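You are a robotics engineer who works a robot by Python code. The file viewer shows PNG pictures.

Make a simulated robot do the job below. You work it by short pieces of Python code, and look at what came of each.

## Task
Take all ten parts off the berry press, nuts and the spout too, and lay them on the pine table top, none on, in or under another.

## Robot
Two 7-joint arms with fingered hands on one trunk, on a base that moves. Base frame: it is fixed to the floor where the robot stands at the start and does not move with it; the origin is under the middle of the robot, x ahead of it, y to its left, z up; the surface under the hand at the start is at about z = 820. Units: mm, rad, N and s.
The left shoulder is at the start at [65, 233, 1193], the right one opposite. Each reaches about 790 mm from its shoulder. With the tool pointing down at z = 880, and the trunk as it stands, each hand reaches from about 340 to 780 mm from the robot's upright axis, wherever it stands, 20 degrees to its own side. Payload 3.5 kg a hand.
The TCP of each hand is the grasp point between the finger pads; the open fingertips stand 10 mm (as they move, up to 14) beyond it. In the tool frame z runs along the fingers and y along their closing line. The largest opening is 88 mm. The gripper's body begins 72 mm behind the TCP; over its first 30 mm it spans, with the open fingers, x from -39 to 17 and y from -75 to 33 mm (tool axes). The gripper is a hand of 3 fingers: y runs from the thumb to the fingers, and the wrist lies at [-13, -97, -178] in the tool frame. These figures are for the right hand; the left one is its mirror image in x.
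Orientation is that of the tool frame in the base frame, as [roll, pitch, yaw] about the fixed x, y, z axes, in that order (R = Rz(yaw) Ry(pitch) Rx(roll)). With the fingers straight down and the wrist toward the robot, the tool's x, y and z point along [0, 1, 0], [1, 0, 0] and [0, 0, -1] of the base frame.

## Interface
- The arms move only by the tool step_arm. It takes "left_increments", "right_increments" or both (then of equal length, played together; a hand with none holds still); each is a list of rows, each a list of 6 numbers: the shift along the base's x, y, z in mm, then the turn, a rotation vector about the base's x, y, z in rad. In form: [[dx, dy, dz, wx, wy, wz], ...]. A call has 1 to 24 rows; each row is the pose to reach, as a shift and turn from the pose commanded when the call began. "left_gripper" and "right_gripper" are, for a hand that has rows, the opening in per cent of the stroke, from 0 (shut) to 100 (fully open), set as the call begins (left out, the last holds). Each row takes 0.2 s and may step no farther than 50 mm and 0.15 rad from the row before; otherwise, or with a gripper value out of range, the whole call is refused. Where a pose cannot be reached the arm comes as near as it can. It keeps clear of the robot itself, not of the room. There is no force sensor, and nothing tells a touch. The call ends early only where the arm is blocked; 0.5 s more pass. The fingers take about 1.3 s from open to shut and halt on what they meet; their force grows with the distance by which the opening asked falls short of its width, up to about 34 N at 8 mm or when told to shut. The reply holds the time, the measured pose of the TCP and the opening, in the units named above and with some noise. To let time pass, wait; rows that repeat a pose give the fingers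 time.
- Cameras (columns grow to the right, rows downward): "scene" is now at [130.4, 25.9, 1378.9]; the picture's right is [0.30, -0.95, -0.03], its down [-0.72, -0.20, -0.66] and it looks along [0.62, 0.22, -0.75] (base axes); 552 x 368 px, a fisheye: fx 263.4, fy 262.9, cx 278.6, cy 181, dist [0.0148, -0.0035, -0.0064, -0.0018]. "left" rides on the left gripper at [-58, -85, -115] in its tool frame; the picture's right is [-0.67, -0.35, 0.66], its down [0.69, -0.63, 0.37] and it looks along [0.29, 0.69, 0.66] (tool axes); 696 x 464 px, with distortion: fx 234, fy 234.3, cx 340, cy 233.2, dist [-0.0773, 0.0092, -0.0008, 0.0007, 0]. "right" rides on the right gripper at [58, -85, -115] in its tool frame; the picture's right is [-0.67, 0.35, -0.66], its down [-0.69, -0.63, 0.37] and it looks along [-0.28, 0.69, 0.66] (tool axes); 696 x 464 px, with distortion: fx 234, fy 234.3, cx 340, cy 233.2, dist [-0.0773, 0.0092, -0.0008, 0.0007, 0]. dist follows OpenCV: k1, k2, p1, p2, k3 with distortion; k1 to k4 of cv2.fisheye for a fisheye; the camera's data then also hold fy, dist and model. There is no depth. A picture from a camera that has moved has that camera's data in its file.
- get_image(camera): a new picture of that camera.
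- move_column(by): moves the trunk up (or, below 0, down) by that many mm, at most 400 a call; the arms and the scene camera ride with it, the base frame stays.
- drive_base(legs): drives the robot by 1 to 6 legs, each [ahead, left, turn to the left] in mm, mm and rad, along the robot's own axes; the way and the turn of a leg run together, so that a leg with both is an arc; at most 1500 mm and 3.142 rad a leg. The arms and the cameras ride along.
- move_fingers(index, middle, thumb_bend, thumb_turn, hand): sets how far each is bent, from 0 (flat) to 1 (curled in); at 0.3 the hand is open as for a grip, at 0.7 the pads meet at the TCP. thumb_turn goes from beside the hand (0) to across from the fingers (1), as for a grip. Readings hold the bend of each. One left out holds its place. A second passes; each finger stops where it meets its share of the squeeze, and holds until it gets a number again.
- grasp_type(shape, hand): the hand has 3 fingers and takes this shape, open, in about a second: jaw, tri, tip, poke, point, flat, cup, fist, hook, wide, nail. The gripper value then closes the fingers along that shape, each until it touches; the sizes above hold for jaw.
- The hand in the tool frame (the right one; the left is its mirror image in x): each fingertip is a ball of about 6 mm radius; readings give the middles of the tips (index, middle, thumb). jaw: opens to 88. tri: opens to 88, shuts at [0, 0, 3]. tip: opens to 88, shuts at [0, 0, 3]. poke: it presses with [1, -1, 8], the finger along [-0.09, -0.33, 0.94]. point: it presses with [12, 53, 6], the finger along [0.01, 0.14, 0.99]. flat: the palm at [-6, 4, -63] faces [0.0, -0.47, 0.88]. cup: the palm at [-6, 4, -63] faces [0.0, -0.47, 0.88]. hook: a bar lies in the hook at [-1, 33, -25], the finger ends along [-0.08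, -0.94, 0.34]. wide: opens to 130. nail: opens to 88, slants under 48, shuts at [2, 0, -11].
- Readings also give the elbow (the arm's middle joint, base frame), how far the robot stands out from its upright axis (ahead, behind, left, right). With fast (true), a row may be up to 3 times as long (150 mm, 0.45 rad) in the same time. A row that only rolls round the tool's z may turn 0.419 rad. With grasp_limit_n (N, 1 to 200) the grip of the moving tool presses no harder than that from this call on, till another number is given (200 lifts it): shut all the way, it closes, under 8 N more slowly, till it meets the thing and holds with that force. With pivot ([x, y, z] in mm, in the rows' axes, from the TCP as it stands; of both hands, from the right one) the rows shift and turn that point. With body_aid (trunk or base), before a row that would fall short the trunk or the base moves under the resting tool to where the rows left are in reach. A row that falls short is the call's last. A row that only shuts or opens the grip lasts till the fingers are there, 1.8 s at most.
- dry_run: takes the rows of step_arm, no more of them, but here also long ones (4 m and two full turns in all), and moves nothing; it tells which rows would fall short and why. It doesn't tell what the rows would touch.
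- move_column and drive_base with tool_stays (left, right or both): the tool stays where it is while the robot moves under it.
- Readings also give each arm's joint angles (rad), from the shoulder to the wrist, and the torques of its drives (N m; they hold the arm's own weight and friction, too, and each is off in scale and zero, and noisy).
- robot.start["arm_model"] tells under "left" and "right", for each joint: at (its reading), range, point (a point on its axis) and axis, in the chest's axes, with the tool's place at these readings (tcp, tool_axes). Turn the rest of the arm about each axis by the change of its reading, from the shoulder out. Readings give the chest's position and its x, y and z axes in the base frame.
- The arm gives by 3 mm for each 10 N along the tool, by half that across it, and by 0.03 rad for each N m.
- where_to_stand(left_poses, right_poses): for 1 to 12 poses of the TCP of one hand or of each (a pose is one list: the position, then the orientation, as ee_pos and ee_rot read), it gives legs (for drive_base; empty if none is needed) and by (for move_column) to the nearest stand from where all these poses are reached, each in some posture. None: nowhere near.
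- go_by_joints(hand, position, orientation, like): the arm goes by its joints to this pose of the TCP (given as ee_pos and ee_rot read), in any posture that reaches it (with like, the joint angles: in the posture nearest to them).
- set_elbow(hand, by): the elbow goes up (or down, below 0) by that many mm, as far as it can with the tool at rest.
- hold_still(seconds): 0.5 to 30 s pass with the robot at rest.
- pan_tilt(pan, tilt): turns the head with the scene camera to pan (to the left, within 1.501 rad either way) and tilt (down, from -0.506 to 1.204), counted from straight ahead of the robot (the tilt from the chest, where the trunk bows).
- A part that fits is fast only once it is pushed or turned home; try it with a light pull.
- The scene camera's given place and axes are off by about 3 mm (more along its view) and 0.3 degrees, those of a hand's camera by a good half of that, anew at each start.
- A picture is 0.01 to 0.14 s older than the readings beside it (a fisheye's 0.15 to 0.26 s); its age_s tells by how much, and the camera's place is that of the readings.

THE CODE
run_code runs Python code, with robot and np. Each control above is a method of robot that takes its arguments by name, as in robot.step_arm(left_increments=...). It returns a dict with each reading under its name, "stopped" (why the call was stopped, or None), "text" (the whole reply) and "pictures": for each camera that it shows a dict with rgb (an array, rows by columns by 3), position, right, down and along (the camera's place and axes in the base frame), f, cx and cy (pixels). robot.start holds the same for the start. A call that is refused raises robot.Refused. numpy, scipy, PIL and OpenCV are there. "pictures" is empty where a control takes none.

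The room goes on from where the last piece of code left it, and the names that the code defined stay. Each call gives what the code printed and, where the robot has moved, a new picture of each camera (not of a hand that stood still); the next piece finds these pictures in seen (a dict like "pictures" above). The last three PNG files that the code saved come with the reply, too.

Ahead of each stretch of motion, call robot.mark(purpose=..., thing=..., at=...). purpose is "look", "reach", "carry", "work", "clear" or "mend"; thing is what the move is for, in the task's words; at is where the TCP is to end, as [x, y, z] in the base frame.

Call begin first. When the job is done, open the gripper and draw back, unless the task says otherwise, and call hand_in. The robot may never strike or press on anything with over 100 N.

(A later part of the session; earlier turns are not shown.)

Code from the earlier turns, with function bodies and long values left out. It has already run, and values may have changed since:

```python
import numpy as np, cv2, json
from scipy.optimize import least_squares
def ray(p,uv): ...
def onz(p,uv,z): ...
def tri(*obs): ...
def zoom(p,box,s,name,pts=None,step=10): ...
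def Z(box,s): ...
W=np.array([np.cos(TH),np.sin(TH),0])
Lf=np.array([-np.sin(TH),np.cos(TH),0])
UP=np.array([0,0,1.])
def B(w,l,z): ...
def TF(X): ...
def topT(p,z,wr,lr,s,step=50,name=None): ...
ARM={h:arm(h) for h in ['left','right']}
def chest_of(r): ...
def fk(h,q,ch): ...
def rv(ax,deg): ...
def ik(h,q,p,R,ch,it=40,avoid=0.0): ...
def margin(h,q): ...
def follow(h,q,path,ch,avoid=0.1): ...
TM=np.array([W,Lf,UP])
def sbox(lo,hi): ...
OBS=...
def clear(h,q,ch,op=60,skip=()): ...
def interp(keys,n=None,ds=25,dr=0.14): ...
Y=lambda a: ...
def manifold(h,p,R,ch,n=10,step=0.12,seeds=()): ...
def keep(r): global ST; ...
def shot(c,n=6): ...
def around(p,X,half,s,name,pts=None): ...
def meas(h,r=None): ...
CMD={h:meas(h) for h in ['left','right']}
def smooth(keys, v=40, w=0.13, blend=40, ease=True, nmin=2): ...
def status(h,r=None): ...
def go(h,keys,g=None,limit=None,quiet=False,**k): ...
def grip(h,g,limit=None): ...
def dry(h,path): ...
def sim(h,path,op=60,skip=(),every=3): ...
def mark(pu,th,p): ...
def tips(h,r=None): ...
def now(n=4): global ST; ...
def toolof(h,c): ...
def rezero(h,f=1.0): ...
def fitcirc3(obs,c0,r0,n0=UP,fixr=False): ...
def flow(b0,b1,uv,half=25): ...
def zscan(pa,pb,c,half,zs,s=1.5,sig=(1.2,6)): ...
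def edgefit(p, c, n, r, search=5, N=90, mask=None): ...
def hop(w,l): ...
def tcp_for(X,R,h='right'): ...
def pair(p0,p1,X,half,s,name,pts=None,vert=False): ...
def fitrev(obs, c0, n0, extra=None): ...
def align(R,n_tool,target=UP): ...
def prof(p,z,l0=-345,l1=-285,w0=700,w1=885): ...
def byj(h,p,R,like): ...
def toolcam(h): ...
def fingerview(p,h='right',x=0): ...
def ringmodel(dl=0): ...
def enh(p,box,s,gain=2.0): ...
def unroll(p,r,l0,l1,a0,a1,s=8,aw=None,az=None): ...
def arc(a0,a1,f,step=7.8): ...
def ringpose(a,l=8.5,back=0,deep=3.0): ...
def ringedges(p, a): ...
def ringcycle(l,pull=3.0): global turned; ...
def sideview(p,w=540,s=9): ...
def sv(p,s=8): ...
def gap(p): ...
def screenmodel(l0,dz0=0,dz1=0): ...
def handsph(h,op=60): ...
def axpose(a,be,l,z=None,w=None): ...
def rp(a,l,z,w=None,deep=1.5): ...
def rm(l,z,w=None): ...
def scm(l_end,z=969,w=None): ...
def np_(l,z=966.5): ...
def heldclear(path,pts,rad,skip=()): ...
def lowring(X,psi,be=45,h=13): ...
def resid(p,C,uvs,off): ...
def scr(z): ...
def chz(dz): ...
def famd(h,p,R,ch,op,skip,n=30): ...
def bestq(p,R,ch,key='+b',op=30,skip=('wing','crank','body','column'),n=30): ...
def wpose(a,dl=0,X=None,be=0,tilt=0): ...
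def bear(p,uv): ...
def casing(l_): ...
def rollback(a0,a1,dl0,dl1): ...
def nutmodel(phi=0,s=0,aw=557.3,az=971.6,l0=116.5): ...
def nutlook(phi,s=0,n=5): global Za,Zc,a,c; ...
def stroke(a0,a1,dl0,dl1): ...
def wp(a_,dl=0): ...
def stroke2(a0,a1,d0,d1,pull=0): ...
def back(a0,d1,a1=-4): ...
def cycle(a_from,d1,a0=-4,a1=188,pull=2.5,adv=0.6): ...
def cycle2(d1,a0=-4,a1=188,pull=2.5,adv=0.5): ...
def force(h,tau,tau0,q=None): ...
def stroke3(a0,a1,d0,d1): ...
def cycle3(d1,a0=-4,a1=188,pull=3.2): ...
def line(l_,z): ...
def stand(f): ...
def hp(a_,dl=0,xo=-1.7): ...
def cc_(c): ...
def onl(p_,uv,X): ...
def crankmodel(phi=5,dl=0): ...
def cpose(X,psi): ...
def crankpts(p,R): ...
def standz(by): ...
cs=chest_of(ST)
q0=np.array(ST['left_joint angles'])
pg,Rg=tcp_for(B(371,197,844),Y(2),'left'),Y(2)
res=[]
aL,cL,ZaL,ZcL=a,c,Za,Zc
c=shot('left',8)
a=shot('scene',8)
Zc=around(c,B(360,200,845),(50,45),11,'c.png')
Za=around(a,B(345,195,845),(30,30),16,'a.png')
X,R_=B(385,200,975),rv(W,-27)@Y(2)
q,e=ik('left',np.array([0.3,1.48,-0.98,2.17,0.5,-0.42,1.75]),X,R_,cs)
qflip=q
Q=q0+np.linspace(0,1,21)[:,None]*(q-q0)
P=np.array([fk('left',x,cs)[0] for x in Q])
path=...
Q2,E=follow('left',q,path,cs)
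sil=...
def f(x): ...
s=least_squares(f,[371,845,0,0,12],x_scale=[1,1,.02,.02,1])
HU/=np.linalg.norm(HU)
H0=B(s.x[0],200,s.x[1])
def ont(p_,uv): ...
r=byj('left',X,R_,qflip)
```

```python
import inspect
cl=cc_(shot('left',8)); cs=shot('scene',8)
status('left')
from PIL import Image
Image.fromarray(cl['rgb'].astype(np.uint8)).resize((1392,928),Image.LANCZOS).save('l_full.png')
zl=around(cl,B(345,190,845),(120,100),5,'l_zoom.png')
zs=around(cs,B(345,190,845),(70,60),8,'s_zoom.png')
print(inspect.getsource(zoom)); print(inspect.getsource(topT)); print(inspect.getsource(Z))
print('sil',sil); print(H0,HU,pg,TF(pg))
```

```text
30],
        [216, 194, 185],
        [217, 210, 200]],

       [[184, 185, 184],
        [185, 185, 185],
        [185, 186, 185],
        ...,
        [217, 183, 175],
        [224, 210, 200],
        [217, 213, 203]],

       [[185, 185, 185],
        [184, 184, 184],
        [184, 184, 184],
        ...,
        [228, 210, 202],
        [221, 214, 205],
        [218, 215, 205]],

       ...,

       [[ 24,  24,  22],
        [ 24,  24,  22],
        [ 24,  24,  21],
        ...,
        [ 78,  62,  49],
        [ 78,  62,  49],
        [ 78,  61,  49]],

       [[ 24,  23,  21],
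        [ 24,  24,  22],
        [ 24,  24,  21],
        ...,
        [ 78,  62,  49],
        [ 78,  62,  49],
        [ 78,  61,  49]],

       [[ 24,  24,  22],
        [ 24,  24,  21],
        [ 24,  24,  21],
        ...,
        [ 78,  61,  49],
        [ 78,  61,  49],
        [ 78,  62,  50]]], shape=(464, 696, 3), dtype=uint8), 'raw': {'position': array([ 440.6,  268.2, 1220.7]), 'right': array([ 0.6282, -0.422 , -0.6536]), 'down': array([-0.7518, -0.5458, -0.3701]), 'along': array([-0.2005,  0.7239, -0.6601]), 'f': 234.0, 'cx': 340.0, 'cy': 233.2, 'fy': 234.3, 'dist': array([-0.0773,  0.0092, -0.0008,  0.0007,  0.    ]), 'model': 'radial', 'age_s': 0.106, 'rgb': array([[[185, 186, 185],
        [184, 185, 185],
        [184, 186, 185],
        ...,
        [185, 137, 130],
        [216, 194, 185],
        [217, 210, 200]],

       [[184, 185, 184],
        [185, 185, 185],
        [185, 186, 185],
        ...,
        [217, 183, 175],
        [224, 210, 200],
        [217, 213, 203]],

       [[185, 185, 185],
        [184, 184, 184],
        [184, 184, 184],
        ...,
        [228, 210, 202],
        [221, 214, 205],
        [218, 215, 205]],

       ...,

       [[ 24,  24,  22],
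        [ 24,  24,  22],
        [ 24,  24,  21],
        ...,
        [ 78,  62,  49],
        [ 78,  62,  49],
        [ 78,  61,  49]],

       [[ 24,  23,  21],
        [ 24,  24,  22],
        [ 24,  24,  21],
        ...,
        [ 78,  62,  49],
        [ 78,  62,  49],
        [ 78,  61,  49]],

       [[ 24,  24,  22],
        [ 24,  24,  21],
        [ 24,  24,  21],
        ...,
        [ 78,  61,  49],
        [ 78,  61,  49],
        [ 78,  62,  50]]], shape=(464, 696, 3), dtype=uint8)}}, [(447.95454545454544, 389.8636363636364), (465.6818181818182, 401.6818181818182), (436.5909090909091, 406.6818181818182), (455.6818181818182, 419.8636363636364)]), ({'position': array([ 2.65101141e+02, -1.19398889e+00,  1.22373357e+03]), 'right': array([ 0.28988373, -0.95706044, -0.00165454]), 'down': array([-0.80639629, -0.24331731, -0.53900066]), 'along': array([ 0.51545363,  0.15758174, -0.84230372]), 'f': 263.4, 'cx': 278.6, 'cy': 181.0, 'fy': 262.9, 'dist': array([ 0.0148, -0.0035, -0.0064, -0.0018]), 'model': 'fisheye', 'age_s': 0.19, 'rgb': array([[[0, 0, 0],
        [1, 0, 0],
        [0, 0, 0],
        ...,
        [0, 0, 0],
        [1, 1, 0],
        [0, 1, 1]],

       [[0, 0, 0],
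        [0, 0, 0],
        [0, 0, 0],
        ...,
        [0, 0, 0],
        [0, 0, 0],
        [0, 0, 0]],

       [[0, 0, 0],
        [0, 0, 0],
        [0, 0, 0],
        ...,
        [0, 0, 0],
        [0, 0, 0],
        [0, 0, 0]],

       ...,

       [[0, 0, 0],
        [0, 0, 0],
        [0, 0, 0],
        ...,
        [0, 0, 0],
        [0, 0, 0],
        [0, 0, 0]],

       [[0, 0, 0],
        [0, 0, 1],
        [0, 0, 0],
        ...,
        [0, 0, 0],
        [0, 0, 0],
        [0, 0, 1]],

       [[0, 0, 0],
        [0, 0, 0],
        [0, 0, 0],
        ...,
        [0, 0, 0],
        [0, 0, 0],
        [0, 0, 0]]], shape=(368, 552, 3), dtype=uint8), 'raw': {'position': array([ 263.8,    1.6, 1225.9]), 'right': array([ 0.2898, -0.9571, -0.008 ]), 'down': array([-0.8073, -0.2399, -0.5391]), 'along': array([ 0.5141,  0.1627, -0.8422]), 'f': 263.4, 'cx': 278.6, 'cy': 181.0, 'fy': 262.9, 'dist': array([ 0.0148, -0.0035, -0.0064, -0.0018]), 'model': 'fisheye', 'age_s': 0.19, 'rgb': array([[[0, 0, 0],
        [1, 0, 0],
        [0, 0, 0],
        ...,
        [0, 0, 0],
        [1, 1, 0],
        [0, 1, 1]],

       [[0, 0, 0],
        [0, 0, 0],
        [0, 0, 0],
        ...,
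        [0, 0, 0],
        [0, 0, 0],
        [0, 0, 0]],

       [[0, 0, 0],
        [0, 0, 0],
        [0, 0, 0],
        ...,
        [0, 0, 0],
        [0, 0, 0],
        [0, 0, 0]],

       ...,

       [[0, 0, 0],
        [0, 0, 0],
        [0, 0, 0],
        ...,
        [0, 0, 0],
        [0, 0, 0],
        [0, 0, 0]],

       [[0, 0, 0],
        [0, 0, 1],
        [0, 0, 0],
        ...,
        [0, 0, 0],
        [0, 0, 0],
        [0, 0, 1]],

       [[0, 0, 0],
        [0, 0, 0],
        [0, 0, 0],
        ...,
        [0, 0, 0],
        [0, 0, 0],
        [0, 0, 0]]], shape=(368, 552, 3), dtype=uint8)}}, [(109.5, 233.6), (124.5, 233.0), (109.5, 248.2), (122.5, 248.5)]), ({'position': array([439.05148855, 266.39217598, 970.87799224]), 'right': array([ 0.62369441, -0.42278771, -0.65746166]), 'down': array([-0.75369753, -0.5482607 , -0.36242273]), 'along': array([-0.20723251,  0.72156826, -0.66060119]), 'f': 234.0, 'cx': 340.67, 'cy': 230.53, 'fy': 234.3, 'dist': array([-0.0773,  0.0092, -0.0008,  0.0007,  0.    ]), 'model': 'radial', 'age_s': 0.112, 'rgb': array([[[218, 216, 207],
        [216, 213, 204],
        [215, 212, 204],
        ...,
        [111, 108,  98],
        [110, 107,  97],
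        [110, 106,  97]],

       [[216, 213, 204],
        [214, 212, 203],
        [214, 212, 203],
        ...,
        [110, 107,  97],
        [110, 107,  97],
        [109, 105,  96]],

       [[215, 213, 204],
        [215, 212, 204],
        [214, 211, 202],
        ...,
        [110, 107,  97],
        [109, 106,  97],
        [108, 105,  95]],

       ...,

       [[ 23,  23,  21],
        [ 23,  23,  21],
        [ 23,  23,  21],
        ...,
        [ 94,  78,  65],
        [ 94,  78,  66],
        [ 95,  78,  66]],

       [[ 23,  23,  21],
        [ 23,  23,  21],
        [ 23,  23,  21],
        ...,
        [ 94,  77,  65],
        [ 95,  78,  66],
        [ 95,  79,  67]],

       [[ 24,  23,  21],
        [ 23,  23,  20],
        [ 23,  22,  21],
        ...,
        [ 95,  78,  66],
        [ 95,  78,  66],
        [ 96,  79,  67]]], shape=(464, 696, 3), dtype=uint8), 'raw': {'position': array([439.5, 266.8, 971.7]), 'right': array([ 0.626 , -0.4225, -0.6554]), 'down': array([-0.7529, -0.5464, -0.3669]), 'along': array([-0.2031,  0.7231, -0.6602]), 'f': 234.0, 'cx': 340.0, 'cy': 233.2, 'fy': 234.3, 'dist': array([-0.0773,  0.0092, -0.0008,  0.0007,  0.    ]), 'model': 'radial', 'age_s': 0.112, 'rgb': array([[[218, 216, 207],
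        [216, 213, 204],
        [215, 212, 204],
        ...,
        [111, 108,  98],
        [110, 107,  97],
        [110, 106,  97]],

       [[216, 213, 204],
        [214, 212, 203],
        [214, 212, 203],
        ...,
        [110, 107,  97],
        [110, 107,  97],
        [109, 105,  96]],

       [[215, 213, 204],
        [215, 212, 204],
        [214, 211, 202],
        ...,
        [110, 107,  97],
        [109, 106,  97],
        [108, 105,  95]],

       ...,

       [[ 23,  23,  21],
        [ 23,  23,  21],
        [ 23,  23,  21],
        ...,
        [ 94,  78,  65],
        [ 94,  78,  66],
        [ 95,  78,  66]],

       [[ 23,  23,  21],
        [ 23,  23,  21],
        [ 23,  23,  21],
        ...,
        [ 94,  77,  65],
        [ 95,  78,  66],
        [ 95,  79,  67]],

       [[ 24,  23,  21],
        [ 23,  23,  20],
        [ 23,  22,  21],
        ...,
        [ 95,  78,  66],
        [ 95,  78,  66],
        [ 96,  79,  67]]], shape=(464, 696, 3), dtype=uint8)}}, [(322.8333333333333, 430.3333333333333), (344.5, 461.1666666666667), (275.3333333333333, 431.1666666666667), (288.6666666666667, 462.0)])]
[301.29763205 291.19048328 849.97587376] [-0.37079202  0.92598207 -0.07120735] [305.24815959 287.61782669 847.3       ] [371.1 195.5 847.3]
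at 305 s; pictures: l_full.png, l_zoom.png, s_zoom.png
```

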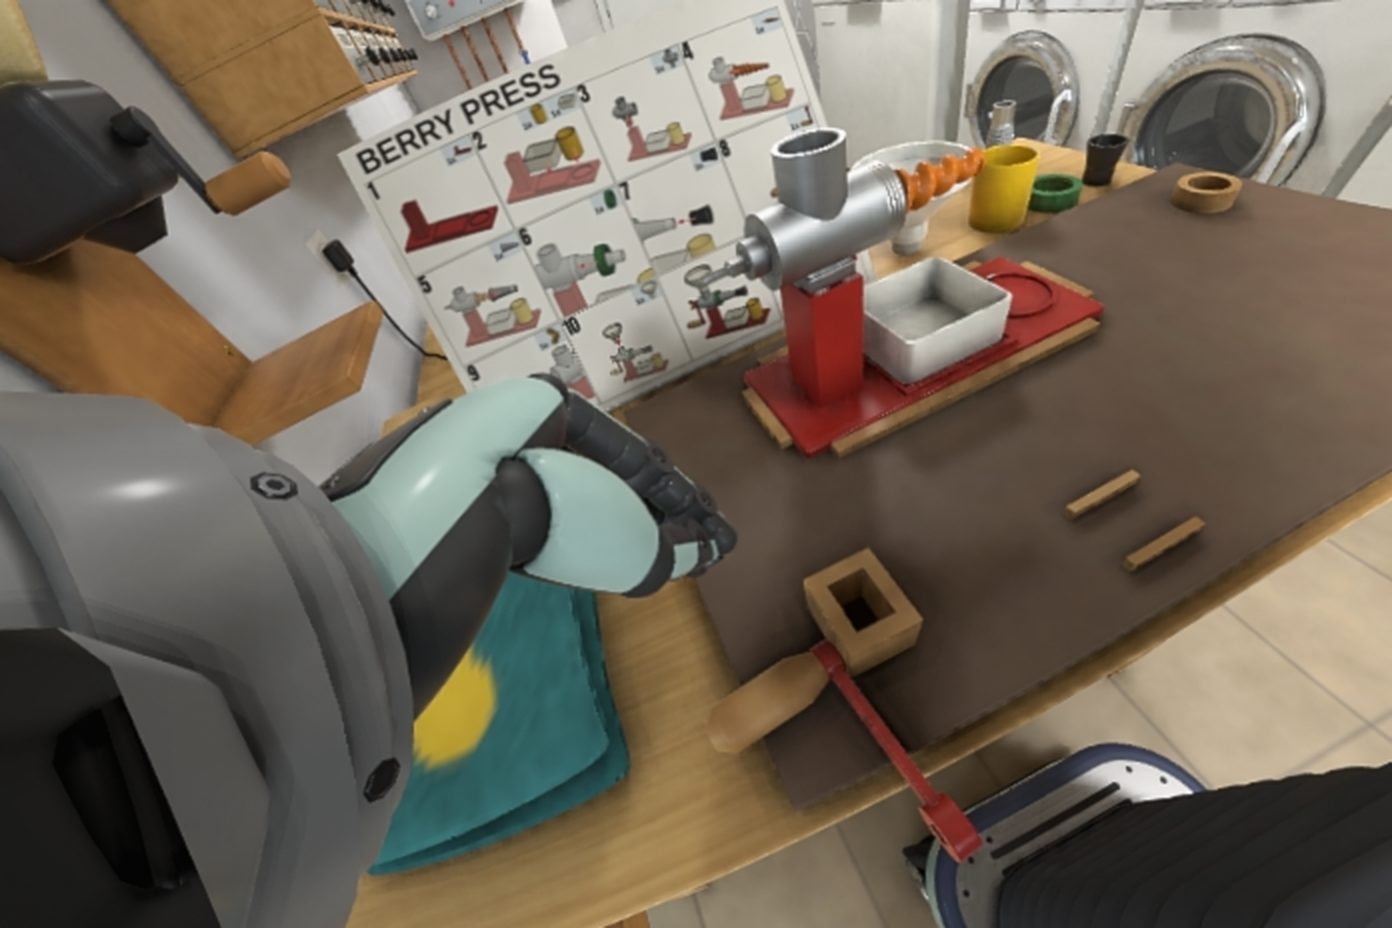

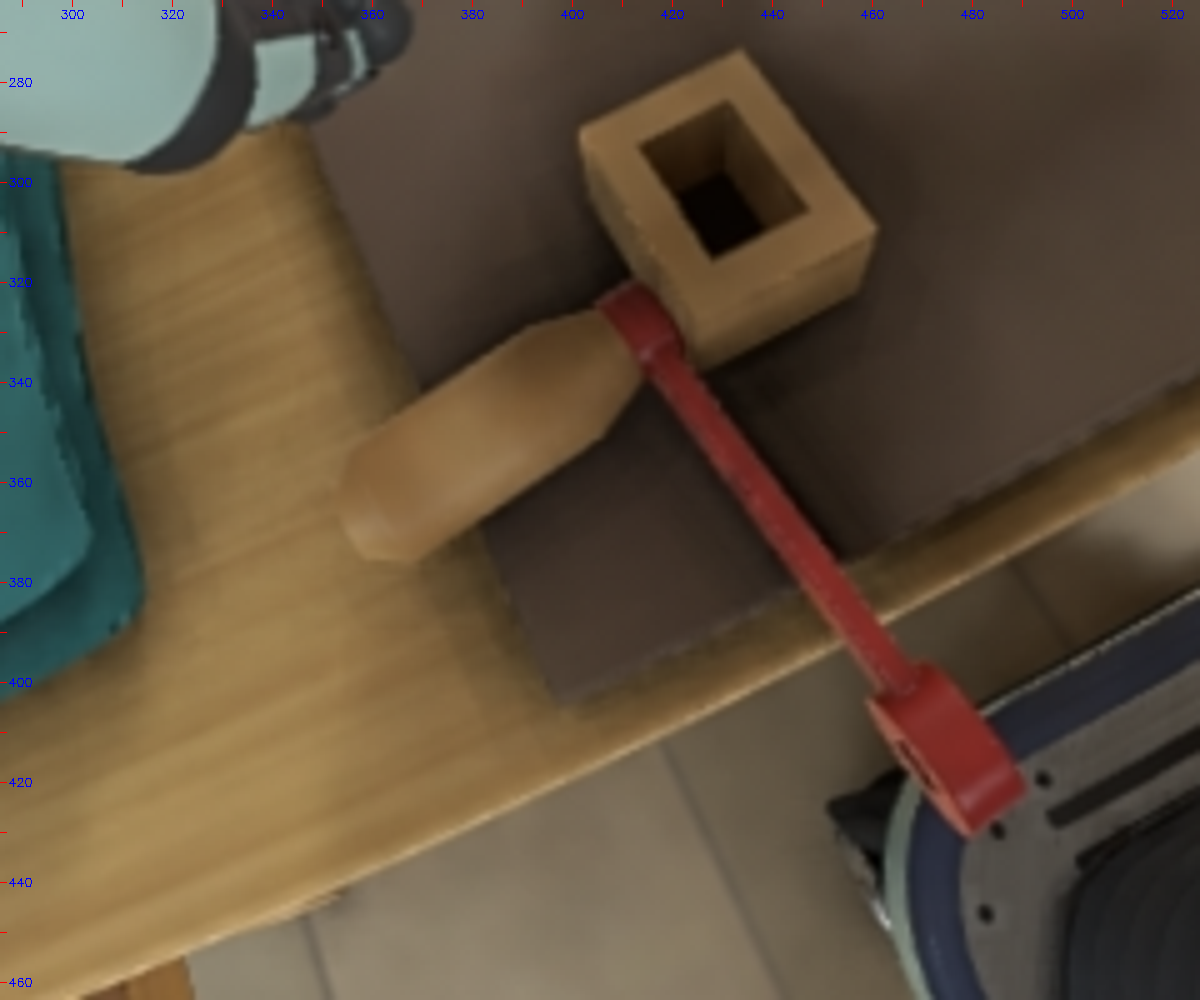

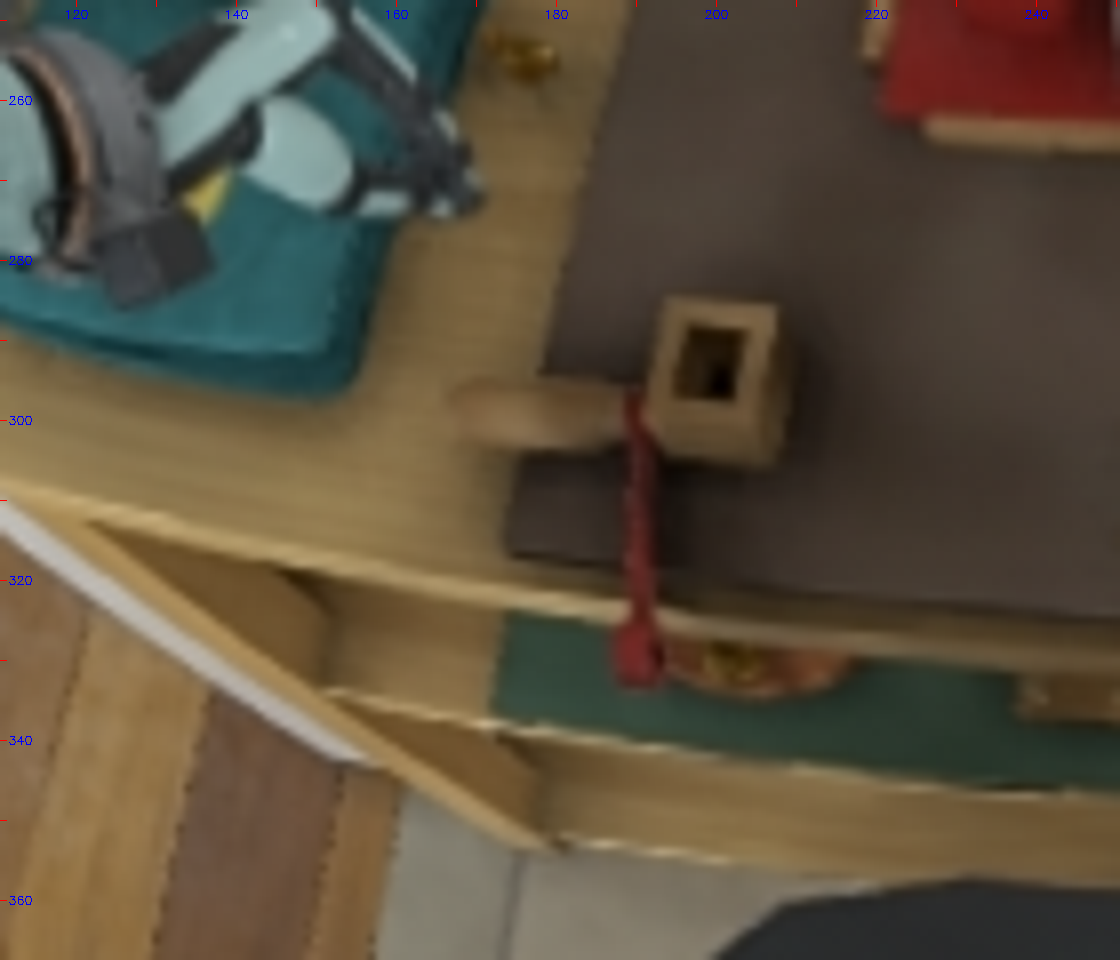

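```python
def zz(z,x,y):
    try: return z(x,y)
    except TypeError: return z((x,y))
pts={'up_root':(530,325),'up_end':(348,455),'lo_root':(603,436),'lo_end':(425,556),'cone_u':(597,310),'cone_l':(645,375),'endcap':(362,530),'boss':(640,322),'hub':(950,750),'armmid':(780,520)}
for k,(x,y) in pts.items():
    uv=zz(zl,x,y); print(k,np.round(uv,1),[TF(onz(cl,uv,z)) for z in (840,845,850)])
# tangent-plane fit of the handle
def dline(c,uv,P,U):
    r=ray(c,uv); r=r/np.linalg.norm(r); n=np.cross(r,U); n/=np.linalg.norm(n); return (P-c['position'])@n
from scipy.optimize import least_squares
sl=[(cl,[zz(zl,*pts[k]) for k in ('up_root','up_end','lo_root','lo_end')]),(cs,[zz(zs,*p) for p in ((480,377),(580,378),(490,449),(580,447))])]+[(s[0],s[1]) for s in sil]
def f(x,use):
    P=B(x[0],200,x[1]); U=W*x[2]+Lf+UP*x[3]; U/=np.linalg.norm(U); out=[]
    for i in use:
        c,uvs=sl[i]
        wgt=1/ (np.linalg.norm(c['position']-P)/200)
        out+= [ (abs(dline(c,uv,P,U))-x[4])*wgt for uv in uvs]
    return out
for use in ([0,1],[0,1,2,3,4],[0,4],[0,1,4]):
    try:
        s=least_squares(f,[370,846,0,0,12],args=(use,)); print(use,s.x.round(3),np.round(s.fun,1))
    except Exception as e: print(use,e)
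s=least_squares(lambda x:f([x[0],833+x[2],x[1],0,x[2]],[0]),[370,0,12]); print('on mat',s.x.round(3),np.round(s.fun,1))
print('holder top corners',[TF(onz(cl,zz(zl,*p),870)) for p in ((580,132),(742,52),(877,228),(697,318))])
print('mat corner',TF(onz(cl,zz(zl,562,705),833)))
```

```text
up_root [391.5 328.5] [array([383.6, 187.1, 840. ]), array([382.1, 187.3, 845. ]), array([380.5, 187.5, 850. ])]
up_end [355.1 354.5] [array([375.4, 234.3, 840. ]), array([374. , 233.6, 845. ]), array([372.6, 233. , 850. ])]
lo_root [406.1 350.7] [array([357.2, 183.9, 840. ]), array([356.1, 184.2, 845. ]), array([355.1, 184.5, 850. ])]
lo_end [370.5 374.7] [array([351.3, 226.9, 840. ]), array([350.4, 226.3, 845. ]), array([349.4, 225.8, 850. ])]
cone_u [404.9 325.5] [array([380.3, 172.6, 840. ]), array([378.8, 173.1, 845. ]), array([377.3, 173.6, 850. ])]
cone_l [414.5 338.5] [array([364.2, 170.3, 840. ]), array([363. , 170.8, 845. ]), array([361.8, 171.4, 850. ])]
endcap [357.9 369.5] [array([360.7, 237. , 840. ]), array([359.6, 236.3, 845. ]), array([358.5, 235.6, 850. ])]
boss [413.5 327.9] [array([374.1, 165.8, 840. ]), array([372.8, 166.4, 845. ]), array([371.4, 167. , 850. ])]
hub [475.5 413.5] [array([286.9, 155.4, 840. ]), array([287.2, 156.2, 845. ]), array([287.4, 157. , 850. ])]
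armmid [441.5 367.5] [array([329.8, 161. , 840. ]), array([329.2, 161.7, 845. ]), array([328.7, 162.4, 850. ])]
[0, 1] [ 3.58163e+02  8.79060e+02 -1.06000e-01 -1.90000e-01  1.08210e+01] [ 0.1 -0.3  0.  -0.2  0.6  0.   0.2  0.3]
[0, 1, 2, 3, 4] [ 3.67261e+02  8.47663e+02 -1.38000e-01 -7.30000e-02  1.26630e+01] [-1.  -1.5  0.7  0.2  1.3  0.9 -1.2 -1.2 -0.7 -0.3  1.5  0.5  1.3  0.9
 -1.4 -0.8  0.3  0.7 -0.5  0.1]
[0, 4] [ 3.66461e+02  8.46251e+02 -1.43000e-01 -6.20000e-02  1.26160e+01] [-0.1 -0.5  0.  -0.6  0.1  0.3 -0.2  0.7]
[0, 1, 4] [ 3.66990e+02  8.46874e+02 -1.42000e-01 -6.20000e-02  1.25660e+01] [-0.6 -1.   0.5 -0.   1.5  1.1 -1.3 -1.4  0.1  0.4 -0.3  0.6]
on mat [ 3.66671e+02 -1.57000e-01  1.22530e+01] [ 0.3 -0.3  0.3 -0.3]
holder top corners [array([405.5, 160.6, 870. ]), array([405.5, 121.9, 870. ]), array([361.8, 121.1, 870. ]), array([362. , 159.6, 870. ])]
mat corner [318.8 213.8 833. ]
at 305 s; pictures: none, as the robot has not moved
```

```python
f2=lambda x,y:((x+0.5)/2-0.5,(y+0.5)/2-0.5)
for nm,pp,z in [('shirt low',[(597,600),(610,690),(628,765),(620,790),(560,815),(480,848),(380,872)],826),('shirt top',[(572,600),(592,690),(607,745),(590,765),(480,815),(385,860)],850),('table edge',[(560,925),(700,872),(900,790),(1100,655)],819.5),('mat edge',[(693,580),(730,680),(795,806)],833)]:
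    print(nm,[tuple(TF(onz(cl,f2(*p),z))[:2].round()) for p in pp])
print(OBS.keys())
```

```text
shirt low [(np.float64(476.0), np.float64(284.0)), (np.float64(414.0), np.float64(290.0)), (np.float64(371.0), np.float64(290.0)), (np.float64(361.0), np.float64(298.0)), (np.float64(361.0), np.float64(334.0)), (np.float64(361.0), np.float64(384.0)), (np.float64(369.0), np.float64(451.0))]
shirt top [(np.float64(469.0), np.float64(293.0)), (np.float64(409.0), np.float64(292.0)), (np.float64(378.0), np.float64(291.0)), (np.float64(372.0), np.float64(302.0)), (np.float64(371.0), np.float64(367.0)), (np.float64(368.0), np.float64(426.0))]
table edge [(np.float64(315.0), np.float64(347.0)), (np.float64(313.0), np.float64(270.0)), (np.float64(308.0), np.float64(164.0)), (np.float64(317.0), np.float64(39.0))]
mat edge [(np.float64(455.0), np.float64(217.0)), (np.float64(387.0), np.float64(219.0)), (np.float64(320.0), np.float64(214.0))]
dict_keys(['table', 'shirt', 'sheet', 'wall', 'grinder', 'ghandle', 'base', 'column', 'sq', 'strips', 'ringholder', 'hopper', 'body', 'spout', 'tray', 'cup', 'crank', 'wing', 'auger', 'screen', 'mat', 'ring', 'switch', 'nut'])
at 305 s; pictures: none, as the robot has not moved
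```

```python
OBS['shirt']=sbox((361,289,815),(586,500,855)); OBS['mat']=sbox((319,-445,815),(654,217,833))
# crank outline in its own frame: a along the handle, b toward the hub
circ2=[(a,0,12.4) for a in np.linspace(-14,27,8)]+[(32,0,8),(-32,-4,6),(-32,4,6)]+[(-32,b,3.5) for b in np.linspace(0,72,14)]+[(-31,b,8.5) for b in (77,85,93)]
def cl2(w,l,ph):
    a=np.array([-np.sin(np.radians(ph)),np.cos(np.radians(ph))]); b=np.array([-a[1],a[0]])
    m=99
    for x,y,r in circ2:
        P=np.array([w,l])+a*x+b*y
        ds=np.hypot(max(361-P[0],0),max(289-P[1],0)); m=min(m,ds-r,P[1]-217-r,P[0]-313-r)
    return m
for ph in (-40,-50,-60,-70,-80,-90):
    best=max((cl2(w,l,ph),w,l) for w in range(340,440,2) for l in range(230,280,2)); print(ph,np.round(best,1))
ch=chest_of(ST); q0=np.array(ST['left_joint angles']); print(q0, ARM['left']['lim'])
pg=B(367,198,845); Rg=Y(8)
for ph,w,l in ((-60,400,254),(-80,380,254),(-90,370,254)):
    path=smooth([CMD['left'],(pg+UP*45,Rg),(pg,Rg)])+smooth([(pg,Rg),(pg+UP*30+Lf*10,Rg),(B(w,l,870),Y(ph)),(B(w,l,833),Y(ph))])
    print('--',ph); Q=sim('left',path,40,skip=('crank','mat','table'),every=2)
```

```text
-40 [  1.9 434.  254. ]
-50 [  5.4 420.  252. ]
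-60 [  9.2 404.  252. ]
-70 [ 11. 394. 250.]
-80 [ 13.8 382.  254. ]
-90 [ 15.5 368.  260. ]
[ 0.312  1.529 -0.955  2.232  0.56  -0.496  1.738] [[-1.15192  2.96706]
 [-0.40143  2.56563]
 [-2.56563  2.56563]
 [ 0.03491  2.51327]
 [-2.86234  2.86234]
 [-2.86234  2.86234]
 [-3.00197  3.00197]]
-- -60
[383. 200. 965.] [ 0.31  1.48 -0.96  2.23  0.55 -0.61  1.76] m0.28  [ 116.  464. 1265.] [(93, 'sq', 5), (125, 'shirt', 5)]
[375. 199. 927.] [ 0.31  1.32 -1.    2.25  0.51 -1.01  1.84] m0.27  [ 126.  452. 1219.] [(57, 'sq', 0), (97, 'shirt', 5)]
[367. 198. 879.] [ 0.29  1.13 -1.06  2.16  0.45 -1.32  1.88] m0.35  [ 134.  428. 1165.] [(28, 'sq', 0), (75, 'shirt', 5)]
[367. 198. 845.] [ 0.27  1.06 -1.1   2.05  0.35 -1.26  1.88] m0.46  [ 131.  417. 1146.] [(27, 'sq', 0), (69, 'shirt', 7)]
[370. 213. 874.] [ 0.32  1.2  -1.1   2.13  0.39 -1.12  1.75] m0.39  [ 134.  438. 1185.] [(39, 'sq', 0), (62, 'shirt', 5)]
[378. 223. 873.] [ 0.4   1.29 -1.19  2.06  0.36 -0.79  1.47] m0.45  [ 142.  446. 1213.] [(41, 'sq', 1), (56, 'shirt', 10)]
[385. 233. 872.] [ 0.54  1.35 -1.34  1.97  0.4  -0.46  1.15] m0.54  [ 158.  448. 1238.] [(40, 'shirt', 10), (43, 'sq', 1)]
[392. 242. 871.] [ 0.83  1.36 -1.68  1.85  0.51 -0.14  0.8 ] m0.66  [ 191.  441. 1269.] [(25, 'shirt', 10), (45, 'sq', 1)]
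[399. 252. 868.] [ 1.17  1.27 -2.12  1.71  0.47  0.2   0.63] m0.45  [ 240.  417. 1297.] [(12, 'shirt', 10), (48, 'sq', 2)]
[400. 254. 833.] [ 1.08  1.18 -2.09  1.57  0.43  0.28  0.58] m0.48  [ 248.  407. 1267.] [(0, 'shirt', 11), (40, 'sq', 3)]
least (0, 'shirt', 11)
-- -80
[383. 200. 965.] [ 0.31  1.48 -0.96  2.23  0.55 -0.61  1.76] m0.28  [ 116.  464. 1265.] [(93, 'sq', 5), (125, 'shirt', 5)]
[375. 199. 927.] [ 0.31  1.32 -1.    2.25  0.51 -1.01  1.84] m0.27  [ 126.  452. 1219.] [(57, 'sq', 0), (97, 'shirt', 5)]
[367. 198. 879.] [ 0.29  1.13 -1.06  2.16  0.45 -1.32  1.88] m0.35  [ 134.  428. 1165.] [(28, 'sq', 0), (75, 'shirt', 5)]
[367. 198. 845.] [ 0.27  1.06 -1.1   2.05  0.35 -1.26  1.88] m0.46  [ 131.  417. 1146.] [(27, 'sq', 0), (69, 'shirt', 7)]
[368. 212. 875.] [ 0.31  1.2  -1.1   2.13  0.39 -1.13  1.76] m0.38  [ 132.  437. 1184.] [(38, 'sq', 0), (63, 'shirt', 5)]
[370. 219. 874.] [ 0.38  1.29 -1.18  2.09  0.34 -0.82  1.5 ] m0.43  [ 138.  447. 1211.] [(38, 'sq', 1), (61, 'shirt', 10)]
[372. 227. 873.] [ 0.49  1.35 -1.31  2.02  0.35 -0.51  1.21] m0.50  [ 150.  450. 1236.] [(37, 'sq', 1), (47, 'shirt', 10)]
[374. 234. 872.] [ 0.72  1.38 -1.57  1.93  0.44 -0.22  0.88] m0.59  [ 175.  447. 1262.] [(34, 'shirt', 10), (38, 'sq', 1)]
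[376. 242. 871.] [ 1.06  1.34 -2.    1.82  0.45  0.08  0.65] m0.57  [ 218.  430. 1292.] [(23, 'shirt', 10), (40, 'sq', 1)]
[379. 249. 870.] [ 1.26  1.24 -2.26  1.7   0.28  0.35  0.6 ] m0.31  [ 252.  408. 1308.] [(14, 'shirt', 10), (43, 'sq', 2)]
[380. 254. 844.] [ 1.22  1.14 -2.28  1.54  0.14  0.51  0.53] m0.29  [ 269.  393. 1286.] [(-2, 'shirt', 11), (38, 'sq', 2)]
[380. 254. 833.] [ 1.18  1.12 -2.25  1.5   0.14  0.52  0.53] m0.31  [ 269.  391. 1275.] [(-4, 'shirt', 11), (35, 'sq', 3)]
least (-4, 'shirt', 11)
-- -90
[383. 200. 965.] [ 0.31  1.48 -0.96  2.23  0.55 -0.61  1.76] m0.28  [ 116.  464. 1265.] [(93, 'sq', 5), (125, 'shirt', 5)]
[375. 199. 927.] [ 0.31  1.32 -1.    2.25  0.51 -1.01  1.84] m0.27  [ 126.  452. 1219.] [(57, 'sq', 0), (97, 'shirt', 5)]
[367. 198. 879.] [ 0.29  1.13 -1.06  2.16  0.45 -1.32  1.88] m0.35  [ 134.  428. 1165.] [(28, 'sq', 0), (75, 'shirt', 5)]
[367. 198. 845.] [ 0.27  1.06 -1.1   2.05  0.35 -1.26  1.88] m0.46  [ 131.  417. 1146.] [(27, 'sq', 0), (69, 'shirt', 7)]
[367. 212. 875.] [ 0.31  1.2  -1.1   2.14  0.39 -1.13  1.76] m0.38  [ 132.  438. 1184.] [(37, 'sq', 0), (64, 'shirt', 5)]
[368. 218. 874.] [ 0.38  1.3  -1.19  2.09  0.33 -0.81  1.5 ] m0.42  [ 137.  447. 1212.] [(37, 'sq', 1), (62, 'shirt', 10)]
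[368. 225. 873.] [ 0.49  1.36 -1.32  2.03  0.34 -0.5   1.2 ] m0.49  [ 149.  451. 1237.] [(36, 'sq', 1), (49, 'shirt', 10)]
[369. 232. 872.] [ 0.73  1.39 -1.59  1.94  0.42 -0.21  0.87] m0.57  [ 175.  447. 1264.] [(35, 'sq', 1), (36, 'shirt', 10)]
[369. 239. 872.] [ 1.07  1.34 -2.01  1.83  0.43  0.09  0.64] m0.55  [ 217.  431. 1294.] [(25, 'shirt', 10), (37, 'sq', 1)]
[370. 246. 871.] [ 1.26  1.25 -2.27  1.72  0.25  0.35  0.59] m0.30  [ 251.  409. 1309.] [(16, 'shirt', 10), (41, 'sq', 2)]
[370. 253. 868.] [ 1.33  1.16 -2.36  1.61  0.04  0.57  0.53] m0.20  [ 272.  392. 1310.] [(8, 'shirt', 10), (44, 'sq', 2)]
[370. 254. 833.] [ 1.21  1.09 -2.29  1.47 -0.    0.62  0.49] m0.27  [ 277.  384. 1276.] [(-4, 'shirt', 11), (35, 'sq', 3)]
least (-4, 'shirt', 11)
at 305 s; pictures: none, as the robot has not moved
```

```python
print(handsph('left',30).round())
for ph,w,l in ((-60,404,252),(-70,392,250),(-80,380,250)):
    Rp=Y(ph); Rp=rv(Rp[:,0],7)@Rp
    print(ph,'thumb dir z',(-Rp[:,1])[2].round(2))
    path=smooth([CMD['left'],(pg+UP*45,Rg),(pg,Rg)])+smooth([(pg,Rg),(pg+UP*30+Lf*10,Rg),(B(w,l,868),Rp),(B(w,l,833),Rp)])
    Q,E=follow('left',q0,path,ch); print(Q[-1].round(2),clear('left',Q[-1],ch,30,('crank','mat','table'))[:2],clear('left',Q[-1],ch,45,('crank','mat','table'))[:2])
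    dry('left',path)
```

```text
[[  -5.   21.    3.    6.]
 [  -5.   33.  -13.    8.]
 [  -5.   41.  -28.    9.]
 [  -5.   45.  -44.   10.]
 [  -5.   45.  -60.   12.]
 [   9.   21.    3.    6.]
 [   9.   33.  -13.    8.]
 [   9.   41.  -28.    9.]
 [   9.   45.  -44.   10.]
 [   9.   45.  -60.   12.]
 [   0.  -21.    2.    7.]
 [   1.  -26.  -16.   10.]
 [   2.  -30.  -33.   12.]
 [   2.  -35.  -50.   14.]
 [   3.  -40.  -68.   17.]
 [  11.    8.  -92.   27.]
 [  11.  -20.  -92.   28.]
 [  11.  -48.  -95.   28.]
 [  13.  -50. -118.   40.]
 [  13.  -72. -145.   48.]
 [ -58.  -88. -120.   30.]
 [ -25.  -80. -135.   20.]
 [   6.  -22.  -58.   20.]
 [   6.   10.  -72.   20.]
 [   6.   30.  -58.   15.]]
-60 thumb dir z 0.12
[ 1.31  1.04 -2.41  1.58  0.93  0.25  0.29] [(7, 'shirt', 11), (36, 'sq', 3)] [(2, 'shirt', 11), (34, 'sq', 3)]
every row is in reach
left 
-70 thumb dir z 0.12
[ 1.35  1.   -2.49  1.57  0.74  0.34  0.31] [(7, 'shirt', 11), (28, 'sq', 3)] [(2, 'shirt', 11), (27, 'sq', 3)]
every row is in reach
left 
-80 thumb dir z 0.12
[ 1.36  0.99 -2.51  1.57  0.52  0.4   0.35] [(6, 'shirt', 11), (27, 'sq', 3)] [(1, 'shirt', 11), (25, 'sq', 3)]
every row is in reach
left
at 305 s; pictures: scene
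```

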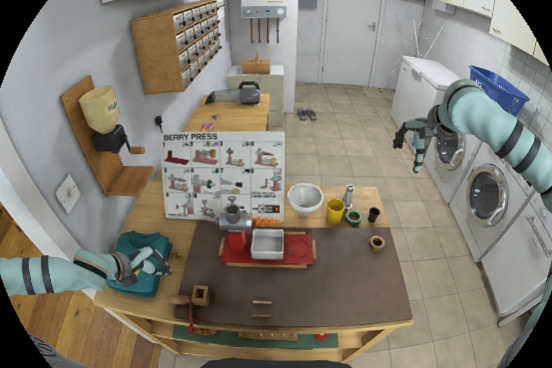

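```python
M=manifold('left',*CMD['left'],ch,n=0,seeds=[q0])
ez=np.array([fk('left',q,ch)[2][3][2] for q in M])
Rp=Y(-68); Rp=rv(Rp[:,0],7)@Rp
path=smooth([CMD['left'],(pg+UP*45,Rg),(pg,Rg)])+smooth([(pg,Rg),(pg+UP*30+Lf*10,Rg),(B(394,250,868),Rp),(B(394,250,833),Rp)])
for tz in (1277,1220,1170,1130):
    q=M[np.argmin(abs(ez-tz))]; Q,E=follow('left',q,path,ch)
    print(tz,q.round(2),TF(fk('left',q,ch)[2][3]).round())
    for i in range(0,len(Q),4): print('    ',Q[i].round(2),TF(fk('left',Q[i],ch)[2][3]).round())
    print('    ',Q[-1].round(2),min(margin('left',x).min() for x in Q).round(2),np.abs(np.diff(Q,axis=0)).max().round(2))
```

```text
1277 [ 0.32  1.52 -0.96  2.22  0.56 -0.5   1.73] [ 115.  466. 1275.]
     [ 0.31  1.48 -0.96  2.23  0.55 -0.61  1.76] [ 116.  464. 1265.]
     [ 0.29  1.13 -1.06  2.16  0.45 -1.32  1.88] [ 134.  428. 1165.]
     [ 0.32  1.2  -1.11  2.13  0.41 -1.14  1.74] [ 135.  437. 1184.]
     [ 0.57  1.34 -1.36  1.99  0.52 -0.56  1.1 ] [ 164.  446. 1237.]
     [ 1.3   1.21 -2.27  1.77  0.93  0.07  0.3 ] [ 262.  401. 1313.]
     [ 1.34  1.01 -2.48  1.58  0.79  0.33  0.3 ] 0.06 0.34
1220 [-0.02  1.32 -0.49  2.21  0.91 -0.68  1.32] [  73.  459. 1215.]
     [-0.03  1.28 -0.5   2.22  0.85 -0.77  1.36] [  72.  455. 1203.]
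     [ 0.    0.93 -0.68  2.15  0.46 -1.35  1.55] [  73.  401. 1109.]
     [ 0.03  1.03 -0.71  2.12  0.49 -1.18  1.42] [  80.  418. 1132.]
     [ 0.28  1.26 -0.97  1.99  0.75 -0.67  0.78] [ 126.  446. 1200.]
     [ 0.77  1.33 -1.51  1.79  1.67 -0.37 -0.46] [ 192.  438. 1256.]
     [ 0.69  1.21 -1.44  1.59  2.01 -0.51 -0.93] 0.28 0.41
1170 [-0.12  1.17 -0.32  2.2   1.04 -0.82  1.15] [  51.  444. 1176.]
     [-0.12  1.13 -0.33  2.21  0.97 -0.9   1.2 ] [  50.  439. 1166.]
     [-0.08  0.82 -0.55  2.15  0.47 -1.37  1.4 ] [  50.  381. 1087.]
     [-0.06  0.93 -0.58  2.11  0.51 -1.21  1.27] [  58.  402. 1110.]
     [ 0.17  1.2  -0.82  1.98  0.83 -0.74  0.65] [ 109.  441. 1180.]
     [ 0.56  1.3  -1.22  1.78  1.63 -0.53 -0.43] [ 168.  442. 1230.]
     [ 0.55  1.19 -1.22  1.59  1.91 -0.63 -0.85] 0.29 0.31
1130 [-0.18  0.98 -0.16  2.2   1.14 -1.01  1.01] [  31.  418. 1131.]
     [-0.18  0.95 -0.19  2.21  1.06 -1.06  1.06] [  30.  412. 1123.]
     [-0.16  0.69 -0.43  2.14  0.46 -1.38  1.23] [  27.  353. 1064.]
     [-0.14  0.8  -0.45  2.11  0.53 -1.24  1.11] [  36.  379. 1085.]
     [ 0.06  1.11 -0.65  1.97  0.9  -0.82  0.52] [  88.  432. 1156.]
     [ 0.37  1.24 -0.95  1.78  1.61 -0.69 -0.42] [ 145.  441. 1202.]
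     [ 0.39  1.13 -0.97  1.59  1.81 -0.79 -0.78] 0.29 0.26
at 305 s; pictures: none, as the robot has not moved
```

```python
pg=B(367,199,845); Rg=Y(8)
mark('mend','crank',pg)
keep(robot.set_elbow(hand='left',by=-80)); status('left')
r=go('left',[(pg+UP*45,Rg),(pg,Rg)],g=48,limit=28)
print({k:v for k,v in r.items() if 'tip' in k and 'left' in k})
cl=cc_(shot('left',4)); zl=around(cl,pg,(130,110),4,'l_zoom.png')
```

```text
left t 306.1 at [384.4 200.3 974.4] off [-0.6  0.3 -0.6] rot off [-0.1  0.2 -0.2] grip 0.1 q [-0.08  1.27 -0.4   2.21  0.98 -0.74  1.24] elbow [  62.  453. 1202.] chest z 1303.4
left t 307.7 at [365.6 197.  845.2] off [-1.4 -2.   0.2] rot off [ 0.   0.3 -0.2] grip 42.0 q [-0.06  0.84 -0.65  2.05  0.37 -1.27  1.45] elbow [  57.  383. 1090.] chest z 1303.5
{'left_fingertips': [[-4.8, 27.2, 2.7], [8.9, 25.7, 2.5], [-0.5, -28.2, 1.9]]}
l_zoom.png box (221, 162, 481, 382) scale 4
at 308 s; pictures: scene, left, l_zoom.png
```

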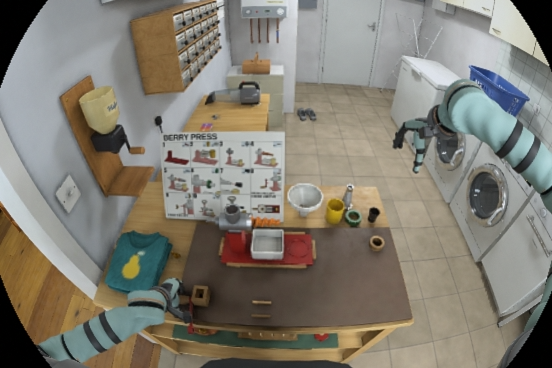

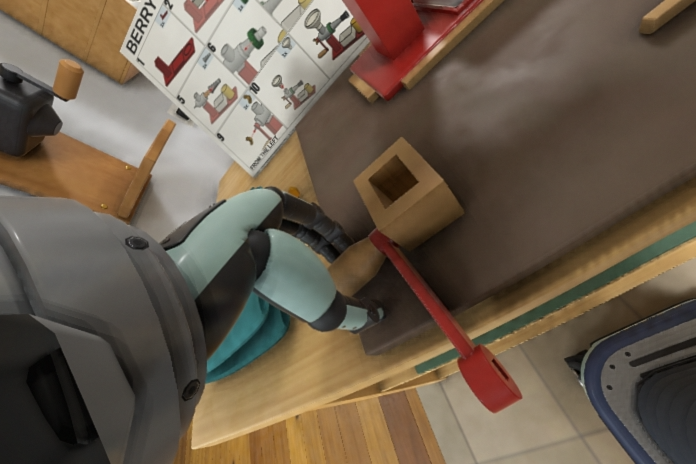

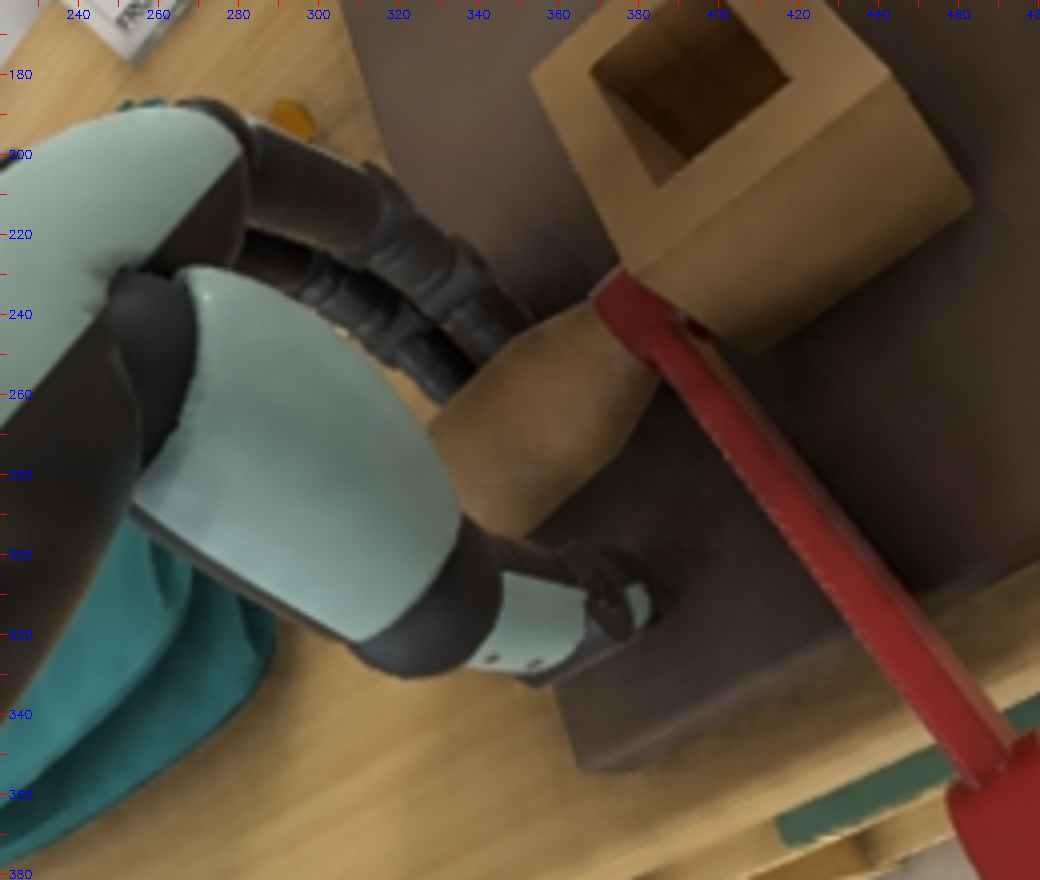

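```python
sl.append((cl,[zz(zl,*p) for p in ((505,342),(432,422),(615,455),(528,534))]))
for use in ([0,5],[0,4,5],[0,1,2,3,4,5]):
    s=least_squares(f,[367,846,-.14,0,12],args=(use,)); print(use,s.x.round(3),np.round(s.fun,1))
p,R=meas('left'); print([TF(p+R@np.array(t)) for t in ST['left_fingertips']])
```

```text
[0, 5] [ 3.65964e+02  8.47948e+02 -1.38000e-01 -6.00000e-02  1.21570e+01] [ 0.3 -0.3  0.2 -0.2  0.1 -0.1  0.3 -0.3]
[0, 4, 5] [ 3.66822e+02  8.46646e+02 -1.46000e-01 -5.70000e-02  1.24200e+01] [-0.3 -0.7  0.5 -0.1  0.3  0.4 -0.3  0.7  0.1 -0.1  0.  -0.6]
[0, 1, 2, 3, 4, 5] [ 3.66981e+02  8.46980e+02 -1.36000e-01 -4.90000e-02  1.24700e+01] [-0.4 -1.2  0.5  0.2  1.4  1.2 -1.2 -1.4 -0.6 -0.2  1.5  0.6  1.5  1.3
 -1.4 -0.9  0.4  0.5 -0.5  0.5 -0.2 -0.7  0.1 -0.2]
[array([393.2, 195.9, 842.4]), array([389.9, 209.3, 842.6]), array([337.7, 192.7, 843.4])]
at 308 s; pictures: none, as the robot has not moved
```

```python
r=grip('left',0,28); print(r['left_fingertips'])
cl0=cc_(shot('left',3)); zl=around(cl0,pg,(150,150),3,'l_zoom0.png')
```

```text
left t 308.6 at [365.8 197.2 845.3] off [-1.2 -1.8  0.3] rot off [-0.1  0.3 -0.1] grip 26.1 q [-0.06  0.84 -0.65  2.05  0.37 -1.26  1.45] elbow [  57.  382. 1090.] chest z 1303.9
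[[-5.0, 18.7, 2.9], [9.0, 18.7, 3.2], [-0.3, -19.0, 2.1]]
l_zoom0.png box (201, 122, 501, 422) scale 3
at 309 s; pictures: scene, left, l_zoom0.png
```

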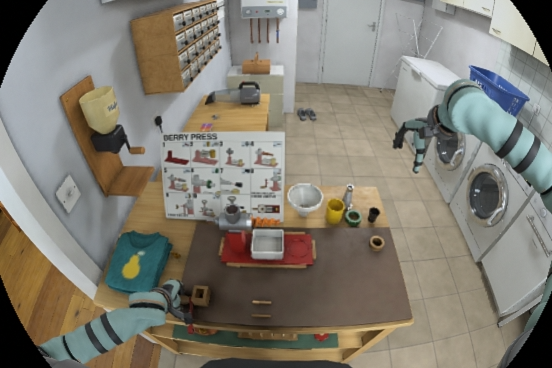

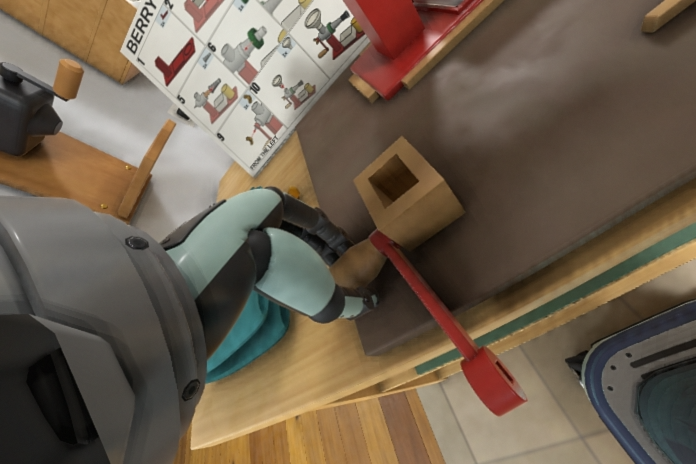

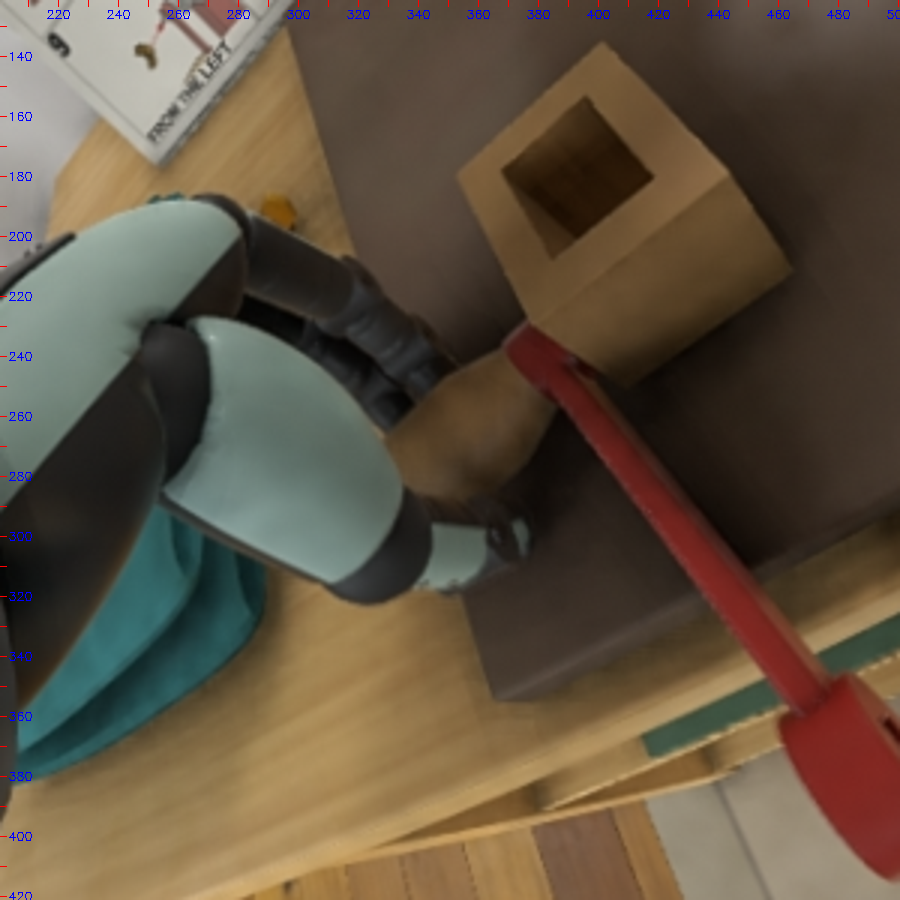

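```python
Rp=Y(-68); Rp=rv(Rp[:,0],7)@Rp
mark('mend','crank',B(394,250,833))
p1=B(368,213,868)
r=go('left',[(pg+Lf*4+UP*6,Rg),(p1,Rg)],v=14,blend=8); print(r['left_fingertips'])
cl1=cc_(shot('left',4)); zl=around(cl1,p1,(200,200),2.5,'l_zoom1.png')
```

```text
left t 310.1 at [367.4 212.8 867.2] off [-0.6 -0.2 -0.8] rot off [ 0.   0.4 -0.2] grip 7.4 q [-0.06  0.91 -0.61  2.11  0.44 -1.28  1.45] elbow [  60.  398. 1106.] chest z 1304.4
[[-3.8, 5.7, 0.7], [9.2, 3.9, 0.0], [-0.3, 2.0, -3.0]]
l_zoom1.png box (149, 69, 549, 464) scale 2.5
at 310 s; pictures: scene, left, l_zoom1.png
```

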